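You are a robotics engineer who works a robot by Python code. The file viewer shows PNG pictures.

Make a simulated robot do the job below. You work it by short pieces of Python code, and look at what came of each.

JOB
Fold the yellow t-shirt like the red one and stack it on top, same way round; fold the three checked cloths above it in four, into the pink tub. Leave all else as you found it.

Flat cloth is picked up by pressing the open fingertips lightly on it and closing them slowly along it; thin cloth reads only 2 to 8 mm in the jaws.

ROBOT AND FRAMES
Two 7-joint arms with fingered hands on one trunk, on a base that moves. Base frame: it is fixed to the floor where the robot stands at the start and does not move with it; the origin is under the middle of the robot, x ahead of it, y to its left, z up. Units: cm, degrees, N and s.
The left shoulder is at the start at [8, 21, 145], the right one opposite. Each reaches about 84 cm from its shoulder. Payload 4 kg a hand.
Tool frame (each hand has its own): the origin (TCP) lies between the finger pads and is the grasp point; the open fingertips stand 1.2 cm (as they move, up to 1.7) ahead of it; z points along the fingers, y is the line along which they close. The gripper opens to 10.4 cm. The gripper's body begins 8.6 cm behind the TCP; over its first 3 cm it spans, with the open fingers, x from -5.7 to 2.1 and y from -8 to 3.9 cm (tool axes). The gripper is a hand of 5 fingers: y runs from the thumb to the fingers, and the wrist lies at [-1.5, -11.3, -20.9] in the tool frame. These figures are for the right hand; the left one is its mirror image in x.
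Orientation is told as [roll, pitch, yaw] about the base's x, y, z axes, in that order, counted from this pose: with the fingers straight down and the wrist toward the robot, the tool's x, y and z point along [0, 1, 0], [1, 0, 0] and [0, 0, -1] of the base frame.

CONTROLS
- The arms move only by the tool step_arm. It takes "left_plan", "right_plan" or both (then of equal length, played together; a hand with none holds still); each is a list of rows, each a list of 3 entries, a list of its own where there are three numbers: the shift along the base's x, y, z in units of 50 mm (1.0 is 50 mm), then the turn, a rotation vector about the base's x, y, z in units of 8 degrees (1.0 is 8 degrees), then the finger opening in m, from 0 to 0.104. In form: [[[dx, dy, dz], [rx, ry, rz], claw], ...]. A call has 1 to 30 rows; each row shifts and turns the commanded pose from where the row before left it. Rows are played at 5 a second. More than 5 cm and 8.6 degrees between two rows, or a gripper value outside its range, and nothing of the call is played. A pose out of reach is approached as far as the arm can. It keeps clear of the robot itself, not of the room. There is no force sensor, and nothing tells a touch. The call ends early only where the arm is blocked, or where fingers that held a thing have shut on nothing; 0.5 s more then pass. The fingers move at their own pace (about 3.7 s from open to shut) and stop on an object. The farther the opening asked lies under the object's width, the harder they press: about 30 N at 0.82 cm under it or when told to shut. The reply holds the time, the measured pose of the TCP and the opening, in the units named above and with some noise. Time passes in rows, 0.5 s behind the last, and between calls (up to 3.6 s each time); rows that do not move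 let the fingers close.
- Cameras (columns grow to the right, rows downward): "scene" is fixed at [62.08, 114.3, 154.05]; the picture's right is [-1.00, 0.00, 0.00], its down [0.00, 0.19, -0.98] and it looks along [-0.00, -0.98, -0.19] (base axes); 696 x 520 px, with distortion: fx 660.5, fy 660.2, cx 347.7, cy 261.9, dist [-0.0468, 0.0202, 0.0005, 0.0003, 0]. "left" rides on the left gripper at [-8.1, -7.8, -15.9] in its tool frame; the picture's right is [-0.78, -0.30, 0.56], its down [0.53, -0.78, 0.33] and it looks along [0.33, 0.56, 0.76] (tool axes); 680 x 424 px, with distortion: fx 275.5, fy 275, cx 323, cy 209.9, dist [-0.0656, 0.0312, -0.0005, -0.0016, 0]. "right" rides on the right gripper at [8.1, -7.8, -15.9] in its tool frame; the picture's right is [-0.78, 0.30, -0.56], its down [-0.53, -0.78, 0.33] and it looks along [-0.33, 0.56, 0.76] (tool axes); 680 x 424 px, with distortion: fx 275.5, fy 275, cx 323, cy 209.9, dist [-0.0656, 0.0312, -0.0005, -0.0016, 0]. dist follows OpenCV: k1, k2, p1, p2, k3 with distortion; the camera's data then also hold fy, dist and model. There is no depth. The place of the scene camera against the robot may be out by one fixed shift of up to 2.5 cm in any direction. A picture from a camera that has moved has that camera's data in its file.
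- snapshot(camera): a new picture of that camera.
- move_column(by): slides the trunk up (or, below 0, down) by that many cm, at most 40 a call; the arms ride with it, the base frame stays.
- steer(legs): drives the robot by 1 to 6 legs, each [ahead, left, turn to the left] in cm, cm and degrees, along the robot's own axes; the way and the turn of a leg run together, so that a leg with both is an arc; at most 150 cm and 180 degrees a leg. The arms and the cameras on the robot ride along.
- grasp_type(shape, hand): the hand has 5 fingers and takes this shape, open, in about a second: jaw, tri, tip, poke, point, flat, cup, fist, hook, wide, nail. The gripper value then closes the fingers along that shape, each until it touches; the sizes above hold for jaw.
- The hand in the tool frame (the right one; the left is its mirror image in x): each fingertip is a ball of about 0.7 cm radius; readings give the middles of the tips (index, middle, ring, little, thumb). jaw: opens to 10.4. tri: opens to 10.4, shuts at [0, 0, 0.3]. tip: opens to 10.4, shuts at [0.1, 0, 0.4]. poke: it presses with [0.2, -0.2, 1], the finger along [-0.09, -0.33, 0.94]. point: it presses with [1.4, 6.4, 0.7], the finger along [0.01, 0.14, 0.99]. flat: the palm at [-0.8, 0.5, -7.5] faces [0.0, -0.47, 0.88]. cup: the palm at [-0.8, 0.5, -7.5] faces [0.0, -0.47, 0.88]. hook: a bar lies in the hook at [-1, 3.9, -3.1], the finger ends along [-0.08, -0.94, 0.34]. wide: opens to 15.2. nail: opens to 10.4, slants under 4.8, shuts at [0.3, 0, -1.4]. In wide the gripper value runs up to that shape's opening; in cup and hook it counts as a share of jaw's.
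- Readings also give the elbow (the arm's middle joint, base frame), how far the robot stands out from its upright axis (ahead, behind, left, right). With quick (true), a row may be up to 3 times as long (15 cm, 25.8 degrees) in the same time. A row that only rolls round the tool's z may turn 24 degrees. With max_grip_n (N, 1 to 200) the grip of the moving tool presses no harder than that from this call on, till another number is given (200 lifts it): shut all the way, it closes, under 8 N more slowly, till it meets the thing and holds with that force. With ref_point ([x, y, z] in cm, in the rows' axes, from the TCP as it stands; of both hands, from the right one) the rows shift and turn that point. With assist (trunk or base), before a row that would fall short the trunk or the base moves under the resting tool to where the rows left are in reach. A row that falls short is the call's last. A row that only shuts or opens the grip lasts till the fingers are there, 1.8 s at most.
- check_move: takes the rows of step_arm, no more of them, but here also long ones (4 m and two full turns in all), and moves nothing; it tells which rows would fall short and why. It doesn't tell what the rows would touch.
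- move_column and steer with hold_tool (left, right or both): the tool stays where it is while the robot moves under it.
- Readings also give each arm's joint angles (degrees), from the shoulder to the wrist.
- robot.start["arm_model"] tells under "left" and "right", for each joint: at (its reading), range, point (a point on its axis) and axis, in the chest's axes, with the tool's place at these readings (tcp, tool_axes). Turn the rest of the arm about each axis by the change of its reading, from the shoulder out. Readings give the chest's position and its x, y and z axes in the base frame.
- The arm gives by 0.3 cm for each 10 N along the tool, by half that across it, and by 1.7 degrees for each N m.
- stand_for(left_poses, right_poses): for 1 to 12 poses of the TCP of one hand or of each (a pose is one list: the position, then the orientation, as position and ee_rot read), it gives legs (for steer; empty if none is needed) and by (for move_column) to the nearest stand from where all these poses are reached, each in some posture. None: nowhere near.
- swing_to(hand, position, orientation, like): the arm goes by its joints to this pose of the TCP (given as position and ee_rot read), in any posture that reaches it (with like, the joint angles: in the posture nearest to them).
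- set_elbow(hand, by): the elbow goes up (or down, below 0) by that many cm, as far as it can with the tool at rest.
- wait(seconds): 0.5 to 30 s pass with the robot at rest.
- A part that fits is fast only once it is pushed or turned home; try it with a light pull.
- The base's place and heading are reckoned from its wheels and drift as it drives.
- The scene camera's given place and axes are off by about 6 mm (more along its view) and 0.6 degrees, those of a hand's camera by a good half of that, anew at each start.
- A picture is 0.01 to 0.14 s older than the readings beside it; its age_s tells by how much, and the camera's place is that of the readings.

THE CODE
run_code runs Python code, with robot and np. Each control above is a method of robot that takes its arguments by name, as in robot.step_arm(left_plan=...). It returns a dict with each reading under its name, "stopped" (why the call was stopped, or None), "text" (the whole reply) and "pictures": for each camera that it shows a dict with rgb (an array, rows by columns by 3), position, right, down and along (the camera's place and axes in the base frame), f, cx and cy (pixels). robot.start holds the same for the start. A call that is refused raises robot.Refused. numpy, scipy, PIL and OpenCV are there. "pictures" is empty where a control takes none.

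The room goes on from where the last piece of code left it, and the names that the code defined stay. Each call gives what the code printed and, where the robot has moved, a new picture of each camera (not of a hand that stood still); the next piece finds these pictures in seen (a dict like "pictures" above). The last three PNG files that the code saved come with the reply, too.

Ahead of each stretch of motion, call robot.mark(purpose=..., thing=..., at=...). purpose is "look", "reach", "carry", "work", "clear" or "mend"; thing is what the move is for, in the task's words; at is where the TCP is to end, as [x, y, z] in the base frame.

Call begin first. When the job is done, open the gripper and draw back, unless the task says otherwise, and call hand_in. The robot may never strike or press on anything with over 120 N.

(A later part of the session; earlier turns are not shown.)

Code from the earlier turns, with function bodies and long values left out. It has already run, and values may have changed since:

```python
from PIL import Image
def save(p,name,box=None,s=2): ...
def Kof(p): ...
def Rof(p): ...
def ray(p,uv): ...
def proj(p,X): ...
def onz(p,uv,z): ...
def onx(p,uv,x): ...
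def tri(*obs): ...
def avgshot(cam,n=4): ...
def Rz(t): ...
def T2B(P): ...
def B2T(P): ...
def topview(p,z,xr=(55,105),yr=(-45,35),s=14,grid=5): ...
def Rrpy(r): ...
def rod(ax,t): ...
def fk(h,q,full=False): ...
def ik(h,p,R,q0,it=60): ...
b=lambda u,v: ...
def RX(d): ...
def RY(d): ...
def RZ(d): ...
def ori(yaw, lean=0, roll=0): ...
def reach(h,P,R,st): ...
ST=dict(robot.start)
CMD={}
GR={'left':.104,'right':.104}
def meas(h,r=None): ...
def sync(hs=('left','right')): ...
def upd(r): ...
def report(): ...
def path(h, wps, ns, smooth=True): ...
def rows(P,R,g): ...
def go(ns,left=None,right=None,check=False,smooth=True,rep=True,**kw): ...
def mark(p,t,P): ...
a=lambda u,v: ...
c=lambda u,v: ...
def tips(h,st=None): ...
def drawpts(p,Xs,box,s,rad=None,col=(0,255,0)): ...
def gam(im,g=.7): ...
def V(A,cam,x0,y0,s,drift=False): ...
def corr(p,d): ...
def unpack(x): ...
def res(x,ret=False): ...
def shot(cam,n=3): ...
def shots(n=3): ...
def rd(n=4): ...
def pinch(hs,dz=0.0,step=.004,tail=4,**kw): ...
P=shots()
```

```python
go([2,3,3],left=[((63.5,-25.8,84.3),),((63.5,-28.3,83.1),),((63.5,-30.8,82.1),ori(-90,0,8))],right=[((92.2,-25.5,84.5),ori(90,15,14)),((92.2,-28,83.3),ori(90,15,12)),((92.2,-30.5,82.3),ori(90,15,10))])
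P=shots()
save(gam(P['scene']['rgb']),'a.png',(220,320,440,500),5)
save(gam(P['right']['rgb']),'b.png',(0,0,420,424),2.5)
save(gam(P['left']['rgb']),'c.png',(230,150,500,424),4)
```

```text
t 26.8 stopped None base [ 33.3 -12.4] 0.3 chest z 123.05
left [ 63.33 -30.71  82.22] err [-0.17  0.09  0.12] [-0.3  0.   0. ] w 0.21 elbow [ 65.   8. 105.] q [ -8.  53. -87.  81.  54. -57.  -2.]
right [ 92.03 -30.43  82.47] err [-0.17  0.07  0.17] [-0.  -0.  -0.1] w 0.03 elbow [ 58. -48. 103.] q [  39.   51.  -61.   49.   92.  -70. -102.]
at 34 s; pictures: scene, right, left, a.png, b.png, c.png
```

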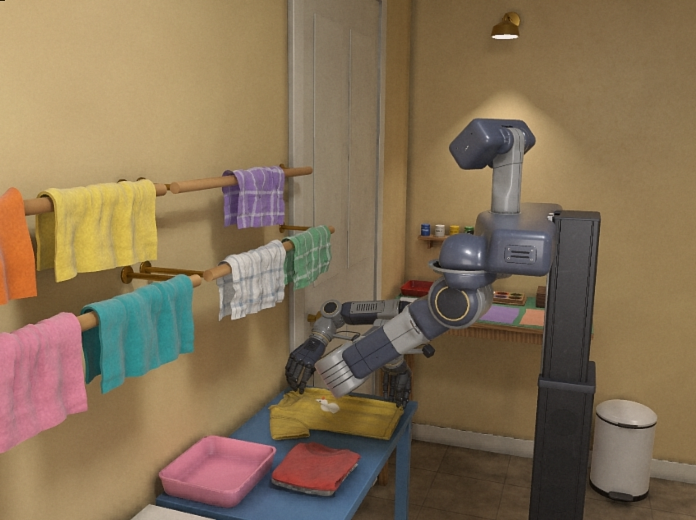

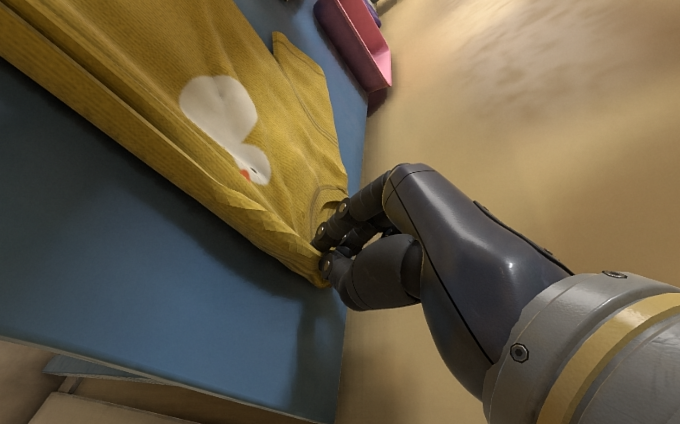

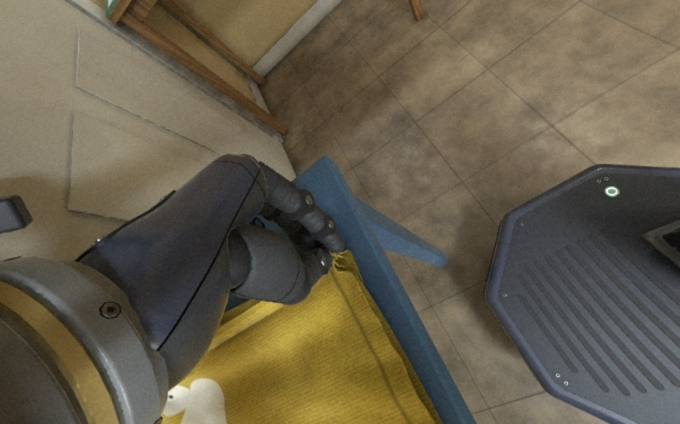

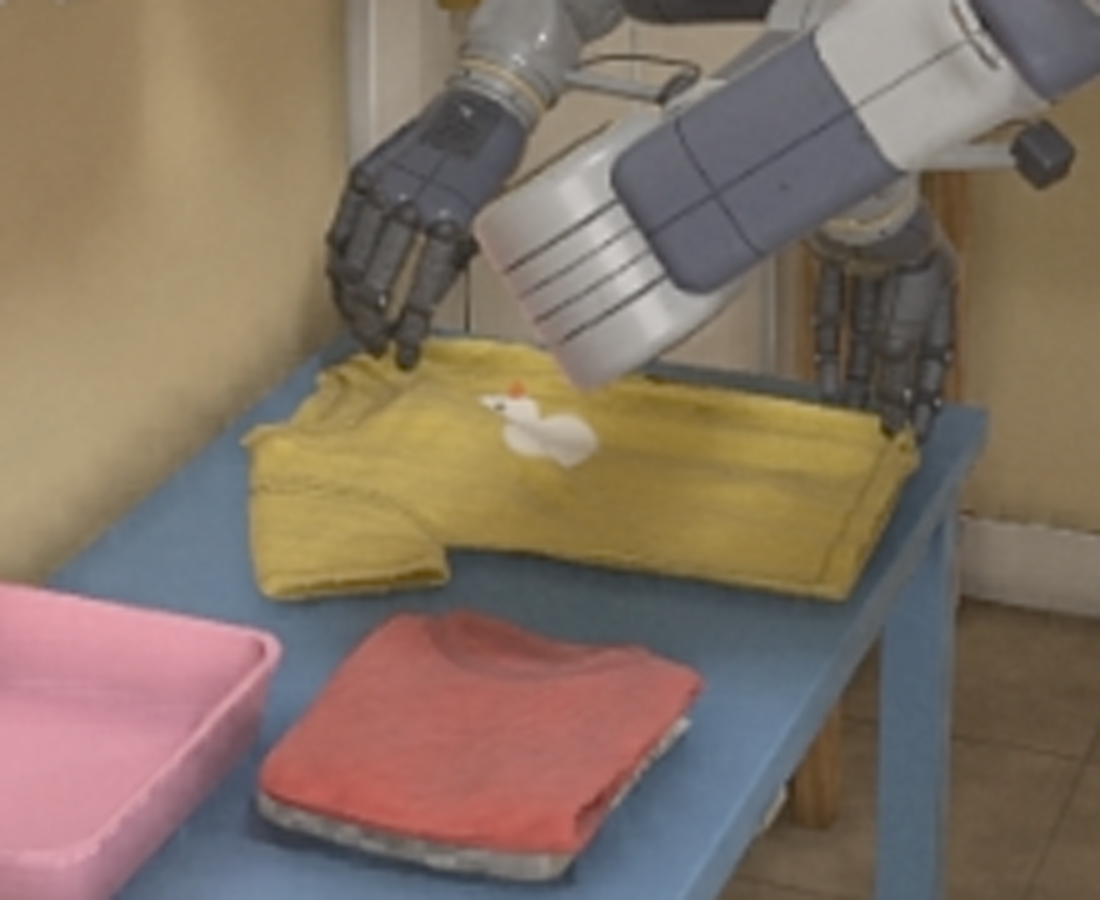

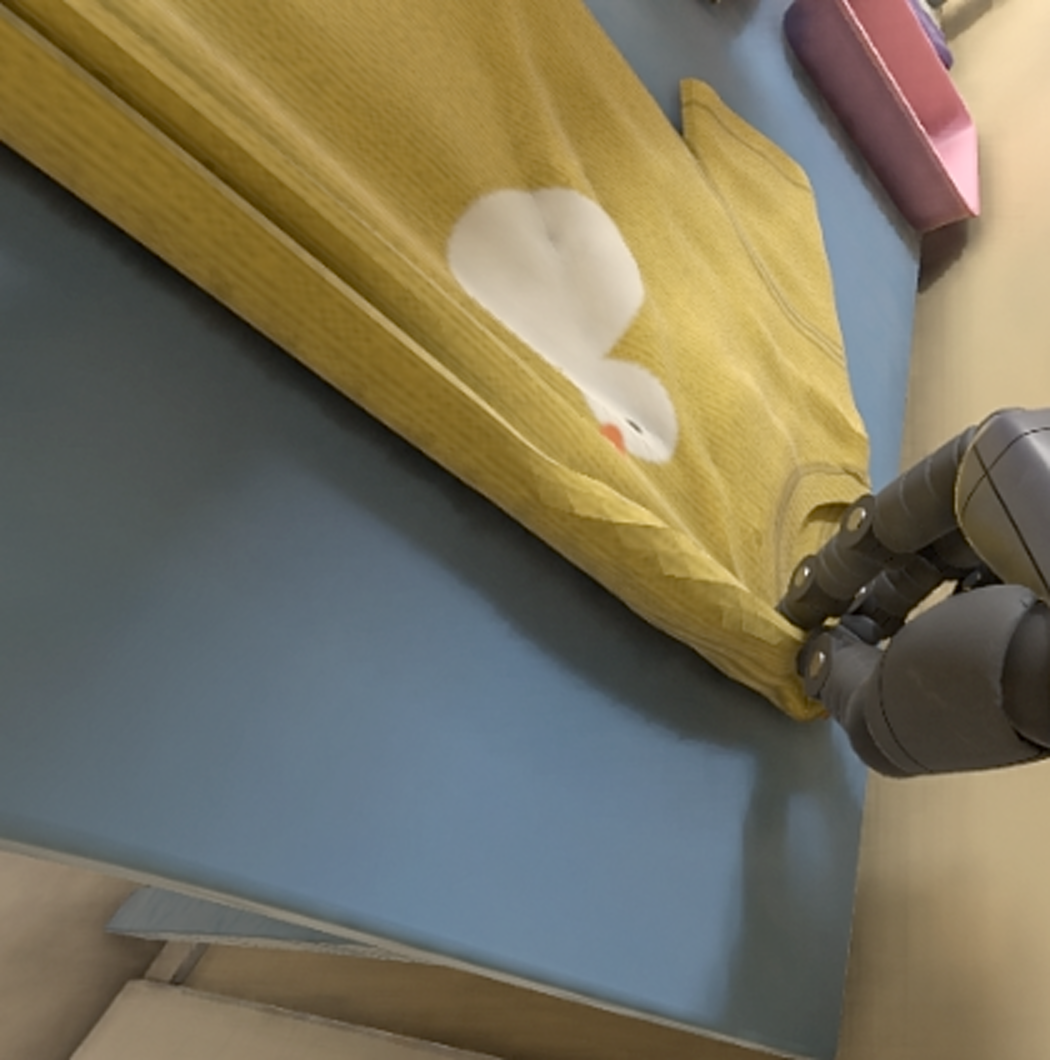

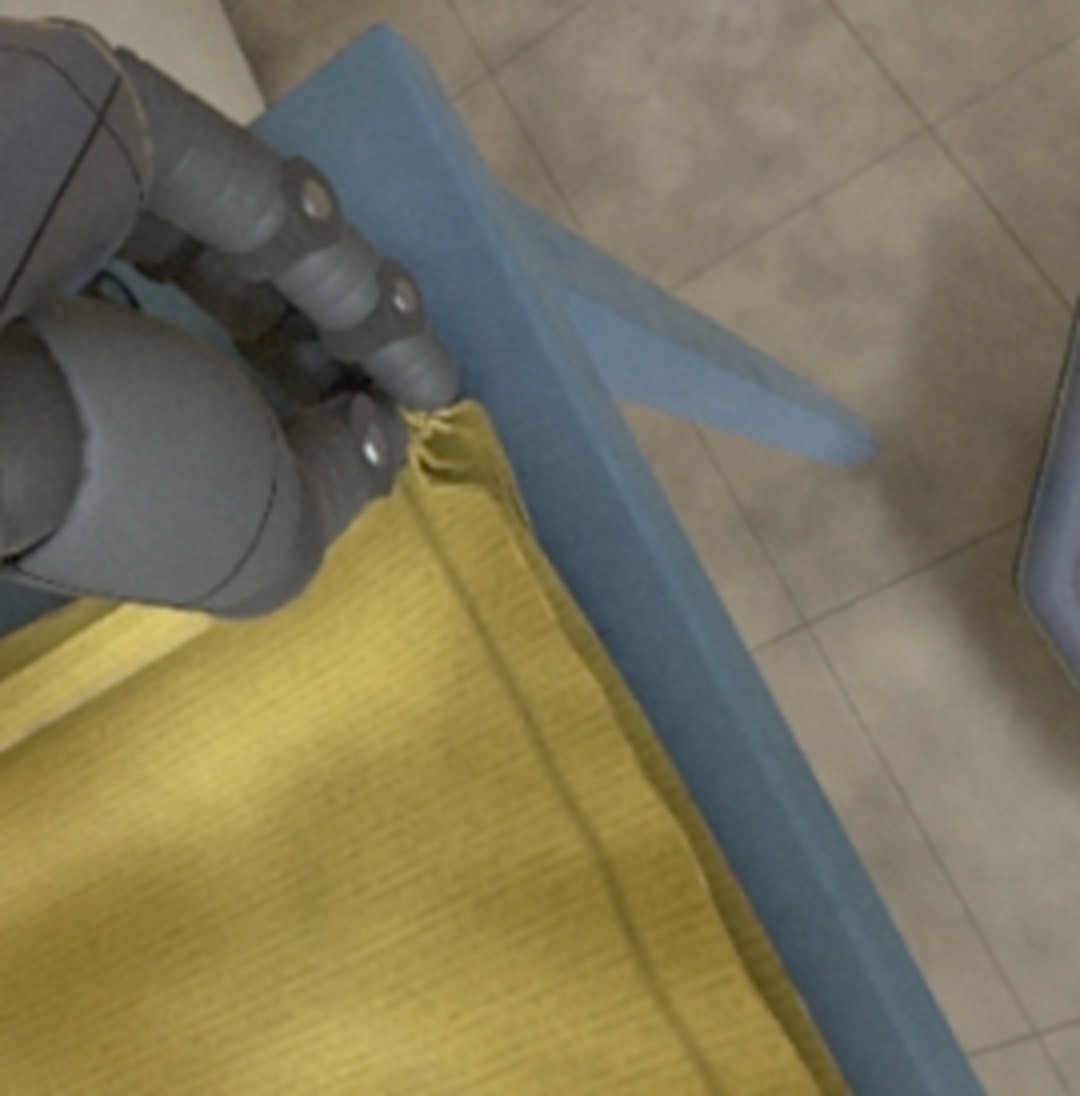

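```python
mark('clear','yellow t-shirt',(90,-22,89))
go([2,4,3,4],left=[((63.5,-31.0,82.1),None,.014),((63.5,-32.6,82.5),None,.03),((63.5,-32,86),ori(-90,0,4),.036),((63.5,-20,90),ori(-90),.036)],
   right=[((92.2,-30.7,82.3),None,.014),((92.2,-32.3,82.7),ori(90,15,8),.03),((92,-31.7,86),ori(90,15,5),.036),((90,-22,89.5),ori(90,15,0),.036)])
P=shots()
Image.fromarray(np.hstack([topview(P[k],80.8,xr=(55,102),yr=(-42,5),s=14) for k in ('left','right')])).save('a.png')
save(gam(P['scene']['rgb']),'b.png',(220,320,440,500),5)
```

```text
t 39.3 stopped None base [ 33.3 -12.4] 0.3 chest z 123.09
left [ 63.24 -19.95  90.09] err [-0.26  0.05  0.09] [-0.1 -0.3  0.2] w 3.54 elbow [ 62.  21. 105.] q [ 25.  54. -94. 110.  58. -62.  -8.]
right [ 89.86 -21.9   89.72] err [-0.14  0.1   0.22] [-0.2  0.1 -0.2] w 3.61 elbow [ 60. -49. 106.] q [ 36.  56. -69.  73.  79. -68. -70.]
at 39 s; pictures: scene, right, left, a.png, b.png
```

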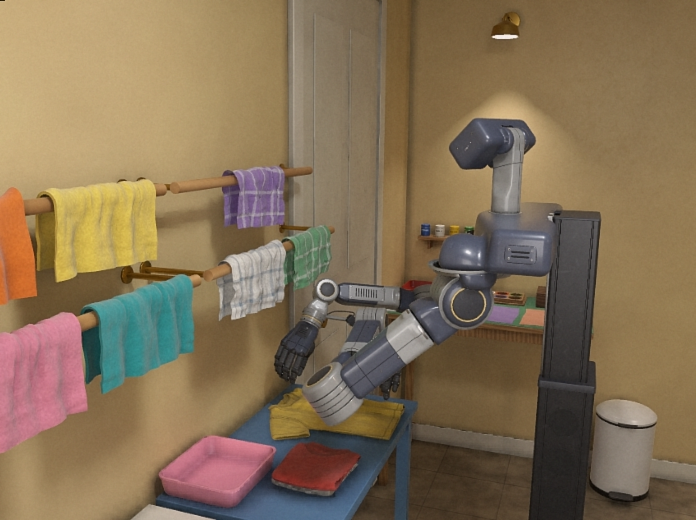

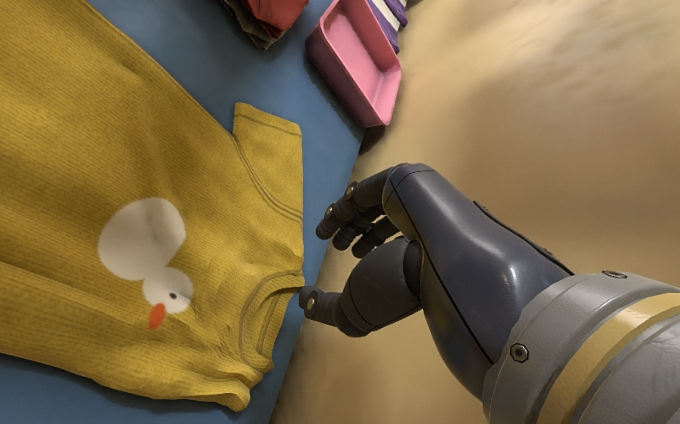

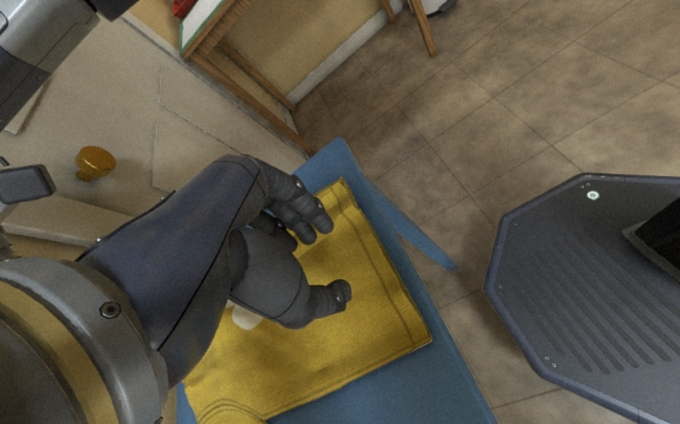

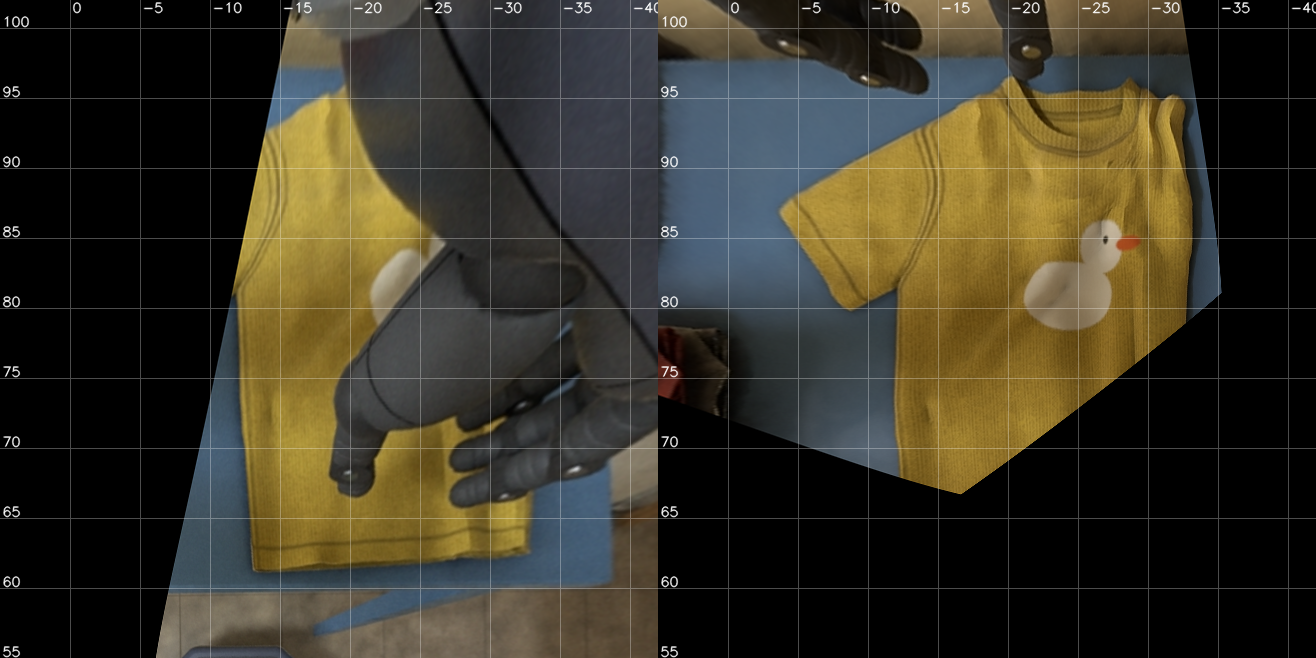

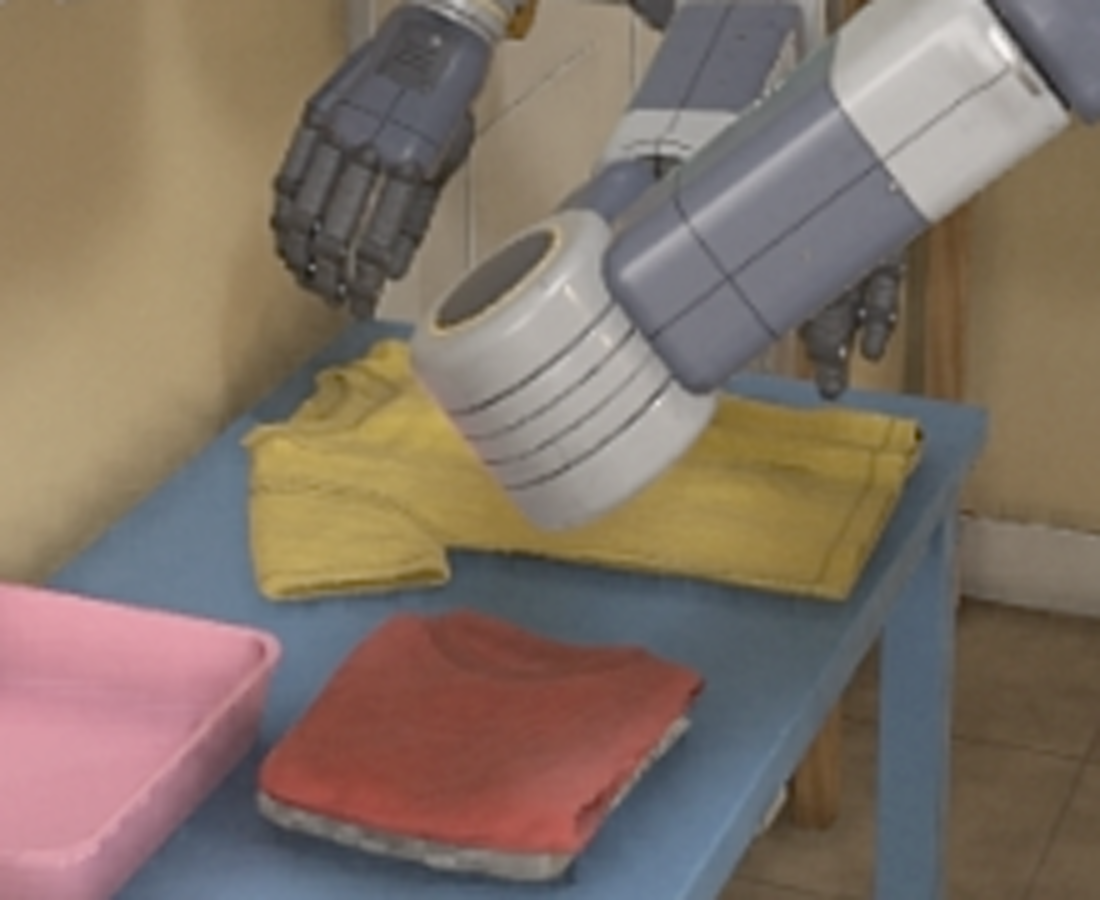

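```python
for h,o in (('left',(-.2,.09,.09)),('right',(-.17,.11,.17))): CMD[h]=(CMD[h][0]+np.array(o),CMD[h][1])
def pinch(hs,shift=None,dz=0.0,step=.004,tail=4,**kw):
    # shift: dict hand -> total table-frame shift made while the fingers close
    g0=max(GR[h] for h in hs);gs=list(np.arange(g0-step,.0125,-step))+[0.]*tail
    pl={}
    for h in hs:
        sh=np.array(shift[h],float) if shift else np.zeros(3);g=GR[h];rr=[];done=0
        for i,gi in enumerate(gs):
            g=max(min(gi,GR[h]),g-.0056);fr=min(1,(GR[h]-g)/max(1e-6,GR[h]-.002))
            d=sh*(fr-done)+[0,0,dz if i==0 else 0];done=fr
            rr.append([(T2B(d)/5).tolist(),[0,0,0],float(min(gi,GR[h]))])
        pl[h+'_plan']=rr;CMD[h]=(CMD[h][0]+sh*done+[0,0,dz],CMD[h][1]);GR[h]=0.
    r=upd(robot.step_arm(**pl,**kw));report();print({h:ST[h+'_fingertips'] for h in hs});return r
mark('reach','yellow t-shirt, left fold line',(91.8,-17.4,81.2))
go([4,3],left=[((63.2,-18.3,83.2),ori(-90),.036),((63.2,-18.3,81.08),)],right=[((91.8,-17.5,83.2),ori(90,15),.036),((91.8,-17.4,81.15),)])
P=shots(1)
mark('work','yellow t-shirt, pinch left fold line',(91.8,-19,81.2))
r=pinch(('left','right'),shift=dict(left=(0,-1.6,0),right=(0,-1.6,0)))
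P=shots()
Image.fromarray(np.hstack([drawpts(P['left'],[],(230,150,410,360),4),drawpts(P['right'],[],(240,150,420,360),4)])).save('a.png')
```

```text
t 41.0 stopped None base [ 33.3 -12.4] 0.3 chest z 123.09
left [ 63.18 -18.26  81.34] err [-0.02  0.04  0.26] [-0.3 -0.4  0.2] w 3.59 elbow [ 58.  23. 102.] q [  33.   46. -106.  101.   54.  -51.  -18.]
right [ 91.81 -17.35  81.44] err [0.01 0.05 0.29] [-0.  -0.1 -0.2] w 3.61 elbow [ 62. -44. 104.] q [ 24.  52. -69.  56.  79. -57. -78.]
t 43.3 stopped None base [ 33.3 -12.4] 0.3 chest z 123.07
left [ 63.42 -19.86  81.35] err [0.22 0.04 0.27] [-0.4 -0.4  0.3] w 0.47 elbow [ 59.  21. 102.] q [  29.   45. -103.   99.   53.  -51.  -17.]
right [ 91.87 -18.9   81.43] err [0.07 0.1  0.28] [ 0.1 -0.1 -0.2] w 0.6 elbow [ 61. -45. 104.] q [ 26.  52. -69.  57.  79. -58. -80.]
{'left': [[-0.9, 1.28, 0.42], [1.12, 0.57, 0.16], [2.77, 0.52, 0.09], [4.27, 0.67, -1.26], [-0.42, 0.18, -0.13]], 'right': [[0.38, 1.39, 0.4], [-1.1, 0.56, 0.25], [-2.73, 0.62, 0.03], [-4.15, 0.8, -1.24], [0.32, 0.23, -0.21]]}
at 44 s; pictures: scene, right, left, a.png
```

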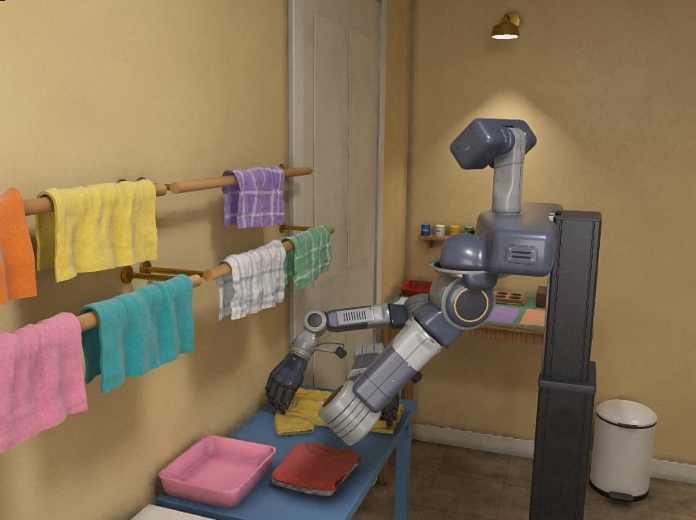

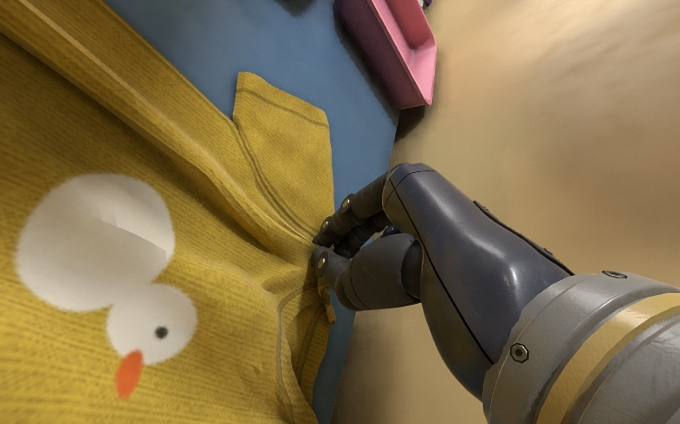

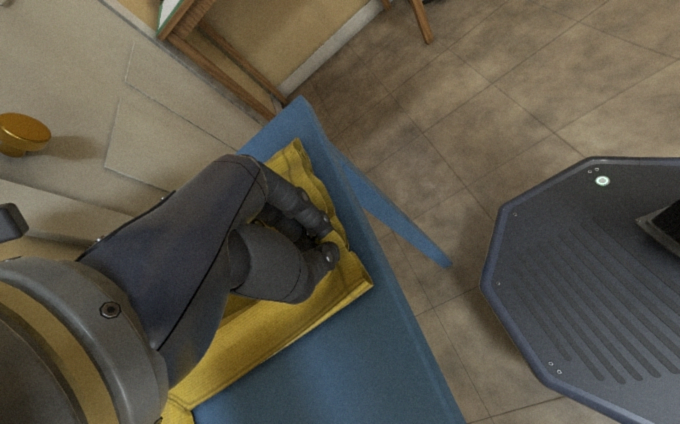

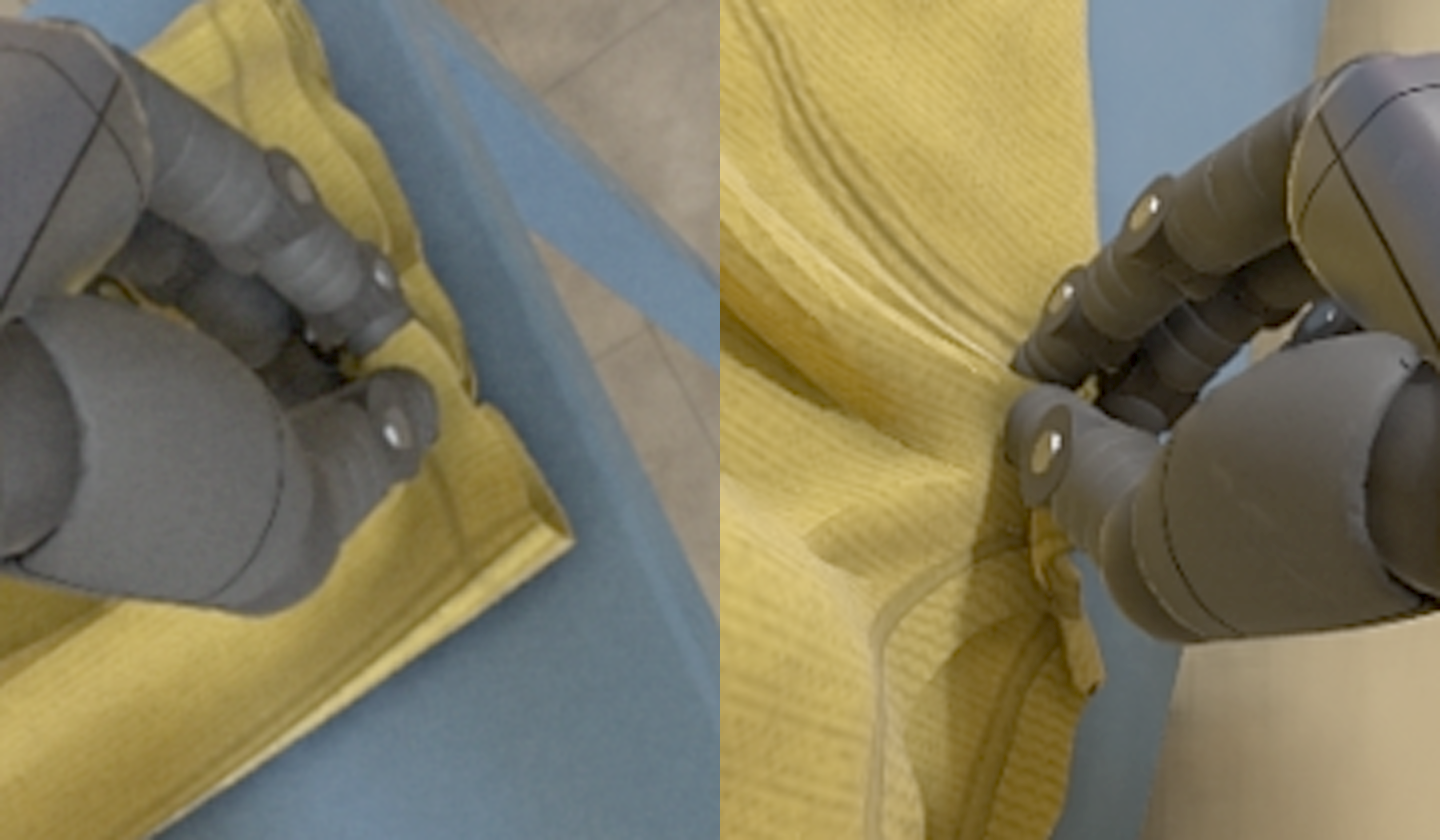

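```python
mark('work','yellow t-shirt, fold left side under',(92,-29,93))
go([2,3,3,3],left=[((63.2,-20.6,82.6),),((63.3,-22.9,85.3),),((63.3,-26,88.8),),((63.4,-28.3,91.4),)],right=[((91.8,-19.7,82.7),),((92,-22.2,85.5),),((92,-25.8,89.5),),((92,-29.2,93),)])
P=shots()
save(gam(P['scene']['rgb']),'a.png',(220,300,440,500),5)
save(gam(P['left']['rgb']),'b.png',(150,120,500,424),3)
```

```text
t 46.9 stopped None base [ 33.3 -12.4] 0.3 chest z 123.09
left [ 63.47 -28.37  91.37] err [ 0.07 -0.07 -0.03] [ 0.1 -0.1  0.2] w 0.0 elbow [ 66.  12. 106.] q [  3.  56. -83.  98.  57. -63.  -1.]
right [ 92.02 -29.28  93.09] err [ 0.02 -0.08  0.09] [ 0.   0.1 -0.2] w 0.13 elbow [ 60. -51. 108.] q [ 40.  62. -65.  67.  86. -75. -79.]
at 49 s; pictures: scene, right, left, a.png, b.png
```

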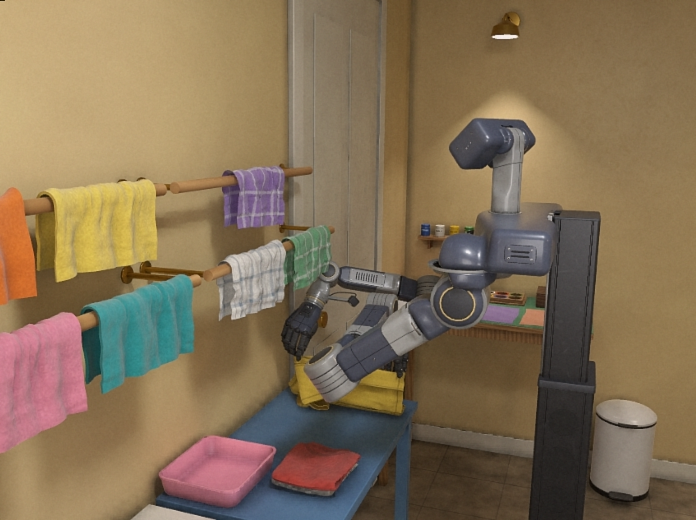

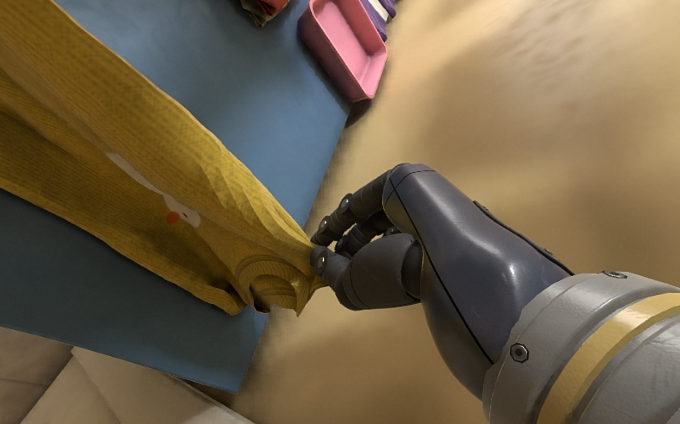

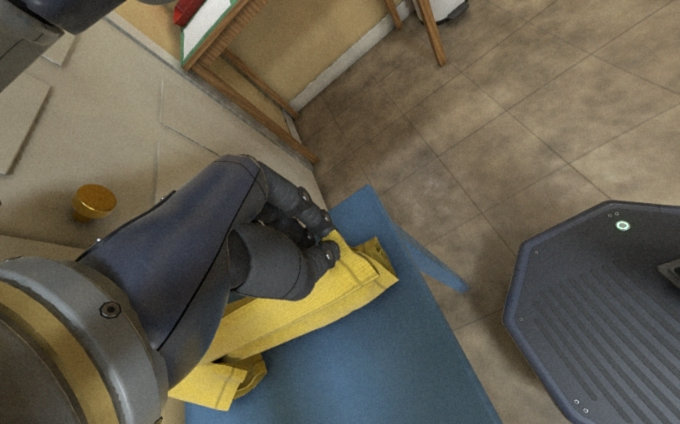

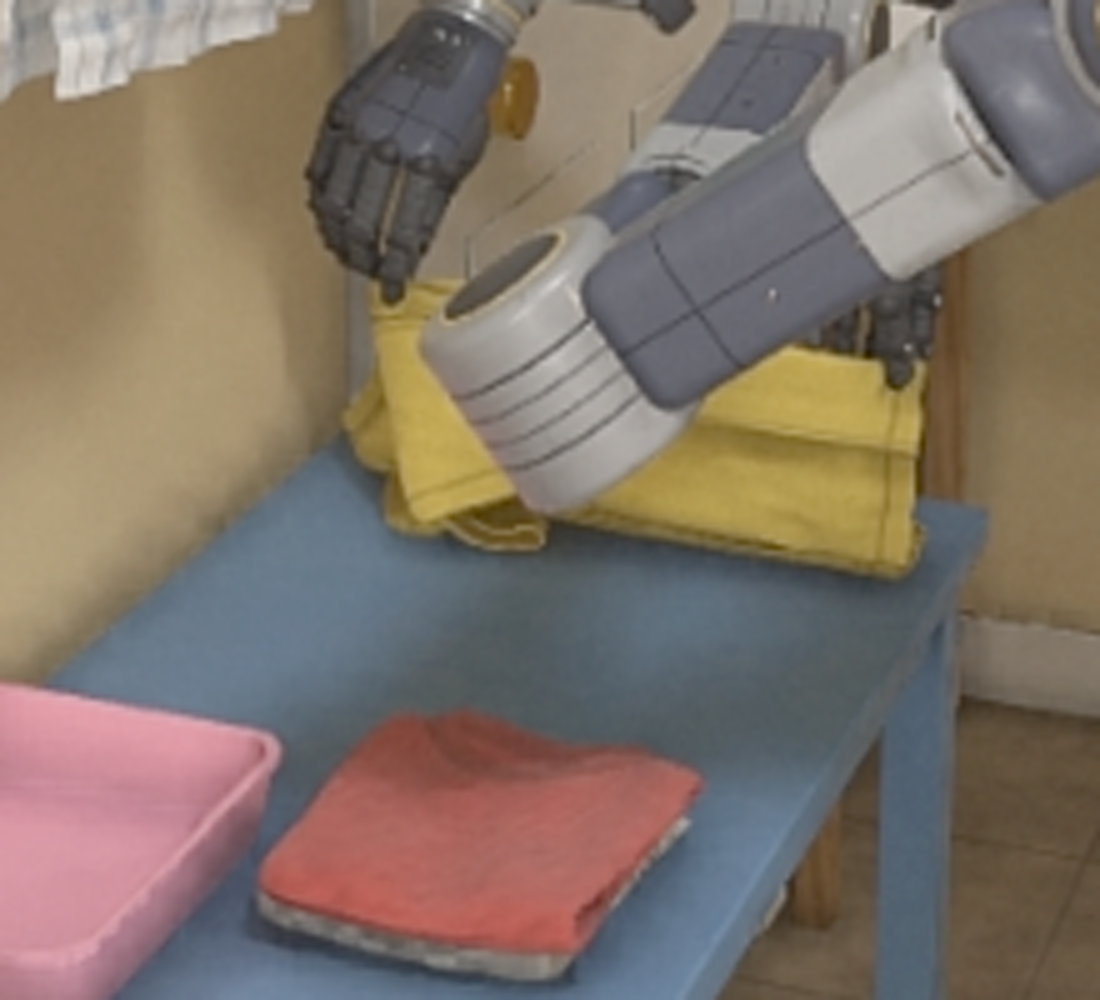

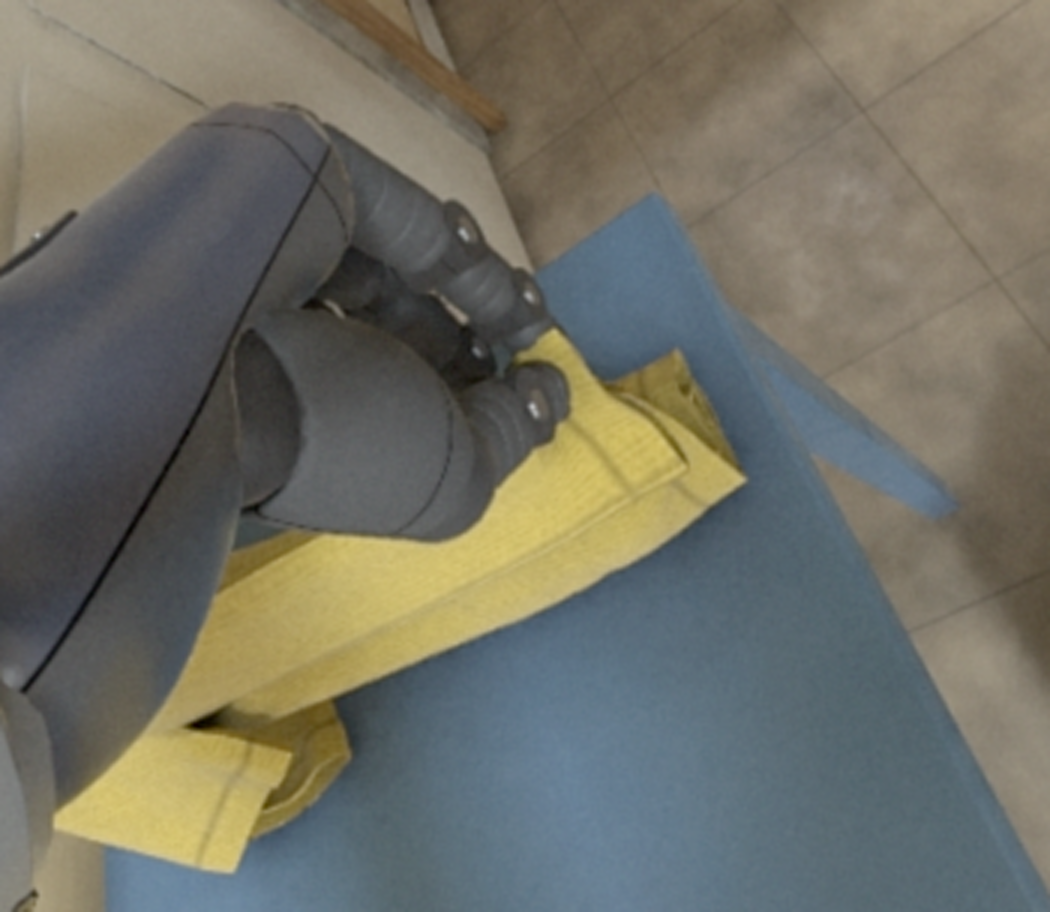

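```python
mark('work','yellow t-shirt, fold left side under',(92,-18.3,82.5))
go([2,3,3,2],left=[((63.4,-27.6,90),),((63.4,-25.8,87.6),),((63.4,-23.6,85.2),),((63.4,-22.4,83.9),)],right=[((92,-27.6,91.2),),((92,-25.1,88.3),),((92,-22.6,85.6),),((92,-21.3,84.3),ori(90,15,-3))])
P=shots()
save(gam(P['scene']['rgb']),'a.png',(220,300,440,500),5)
save(gam(P['left']['rgb']),'b.png',(150,120,500,424),3)
```

```text
t 51.7 stopped None base [ 33.3 -12.4] 0.3 chest z 122.98
left [ 63.42 -22.43  83.87] err [ 0.02 -0.03 -0.03] [ 0.  -0.1  0.2] w 0.0 elbow [ 61.  19. 102.] q [ 21.  46. -96.  99.  53. -56. -12.]
right [ 92.01 -21.2   84.38] err [0.01 0.1  0.08] [ 0.1 -0.1 -0.1] w 0.13 elbow [ 62. -46. 105.] q [ 29.  55. -70.  62.  78. -62. -76.]
at 52 s; pictures: scene, right, left, a.png, b.png
```

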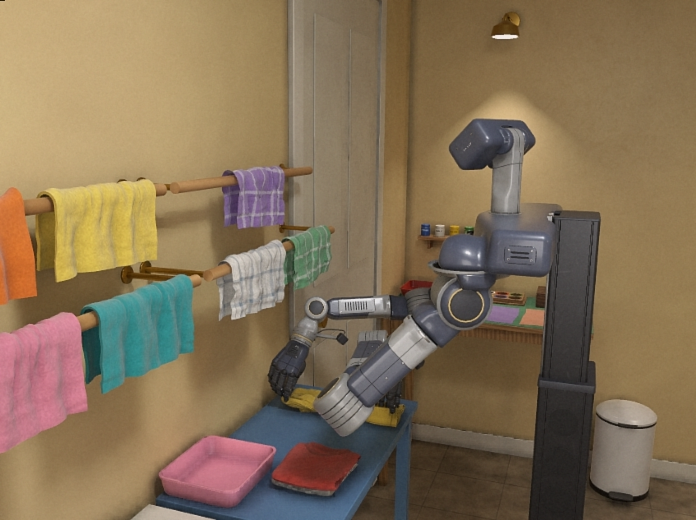

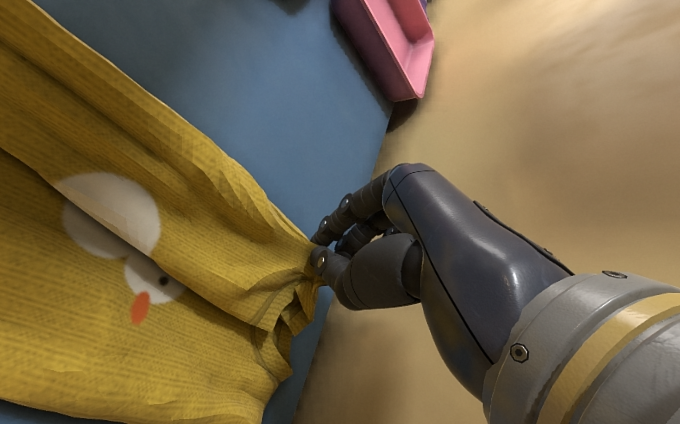

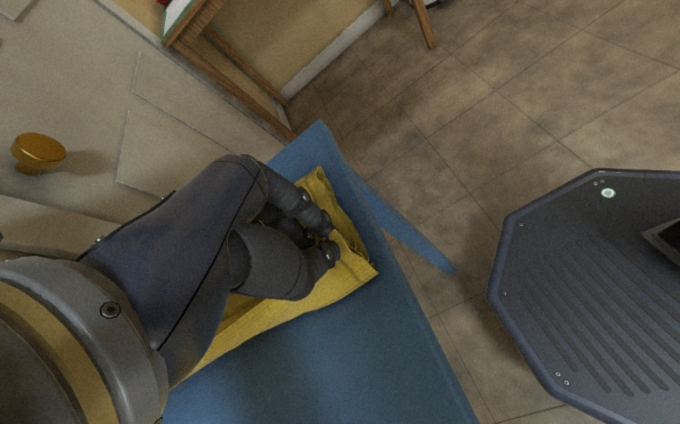

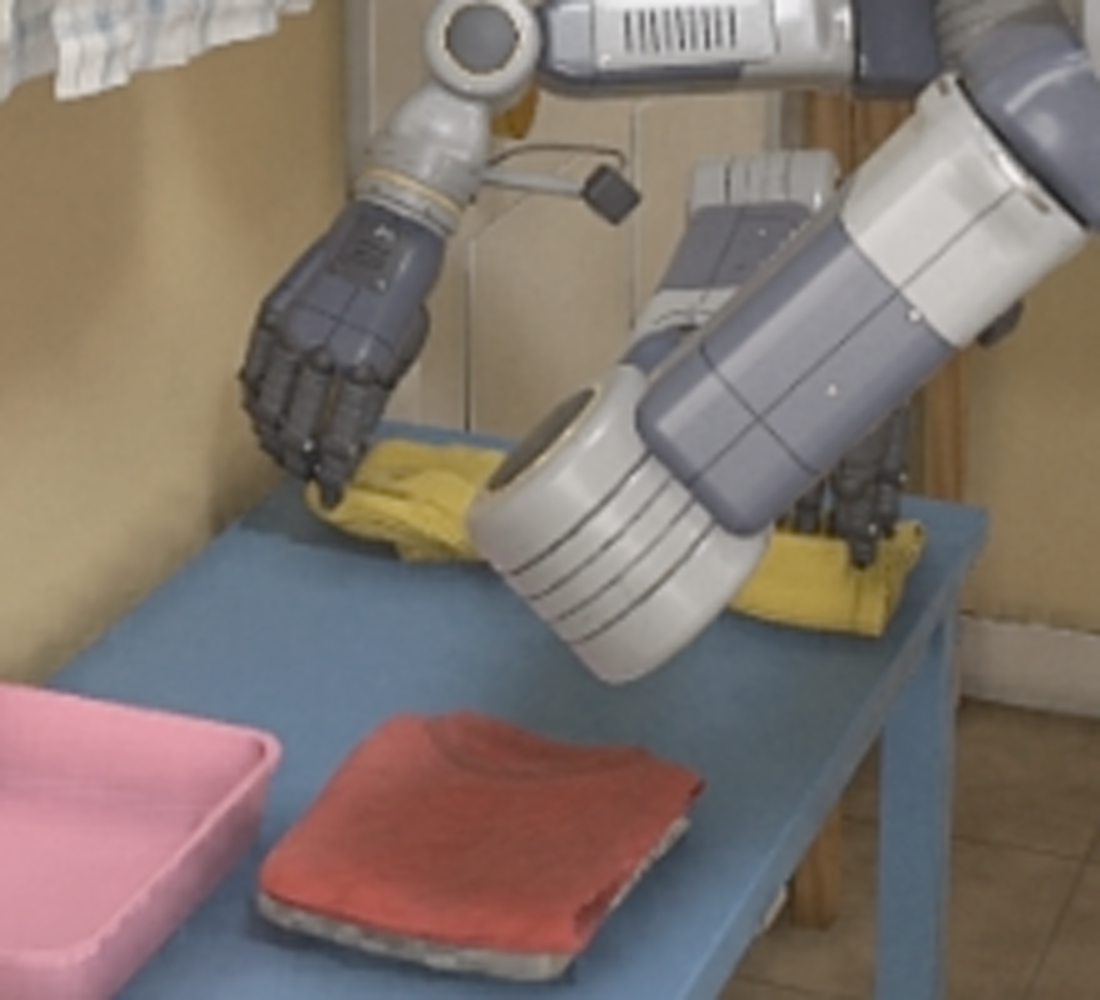

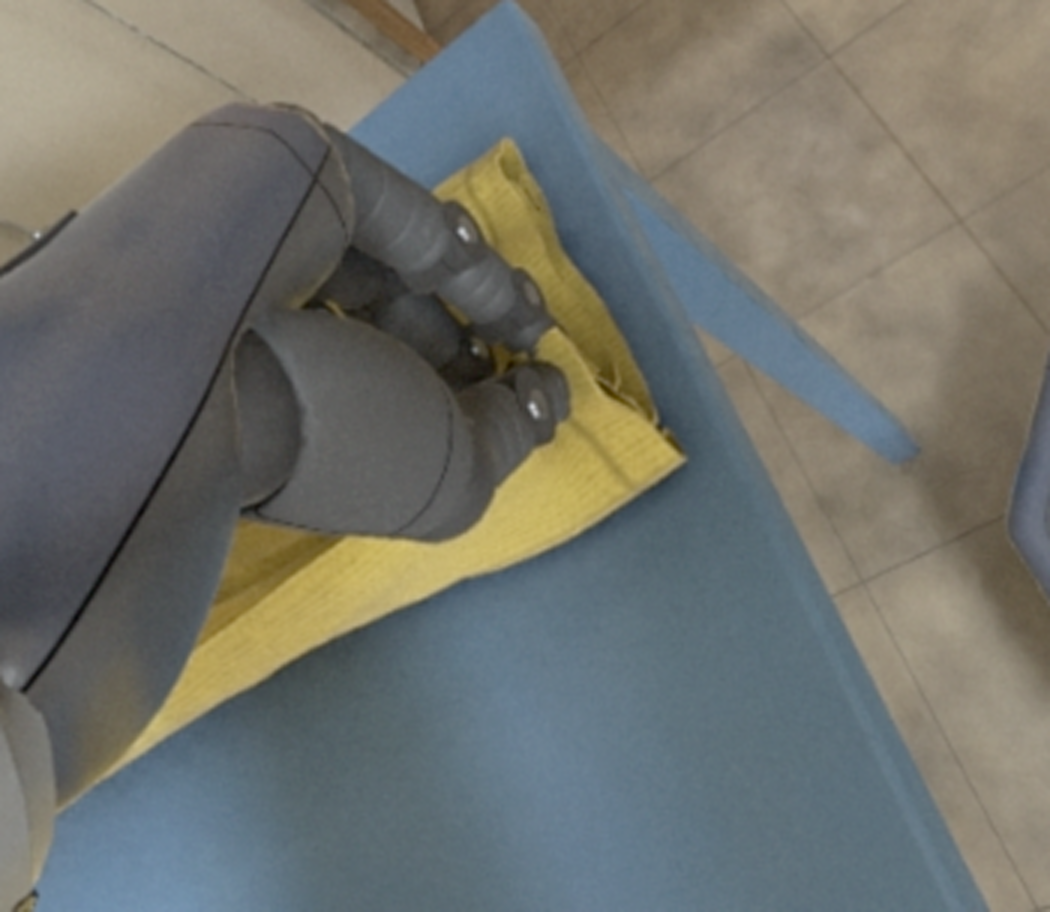

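```python
go([2,2,2],left=[((63.4,-21.2,83.1),),((63.4,-19.8,82.5),),((63.4,-18.6,82.1),ori(-90,0,-8))],right=[((92,-20,83.5),),((92,-18.8,82.9),),((92,-17.8,82.5),ori(90,15,-8))])
P=shots()
save(gam(P['scene']['rgb']),'a.png',(220,300,440,500),5)
save(gam(P['left']['rgb']),'b.png',(150,120,500,424),3)
```

```text
t 54.0 stopped None base [ 33.3 -12.4] 0.3 chest z 123.08
left [ 63.42 -18.54  82.06] err [ 0.02  0.06 -0.04] [0.1 0.1 0.2] w 0.0 elbow [ 56.  24. 102.] q [  41.   44. -109.  102.   60.  -44.  -27.]
right [ 91.99 -17.75  82.52] err [-0.01  0.05  0.02] [ 0.2 -0.2 -0.1] w 0.13 elbow [ 63. -44. 106.] q [ 22.  56. -73.  59.  73. -59. -69.]
at 54 s; pictures: scene, right, left, a.png, b.png
```

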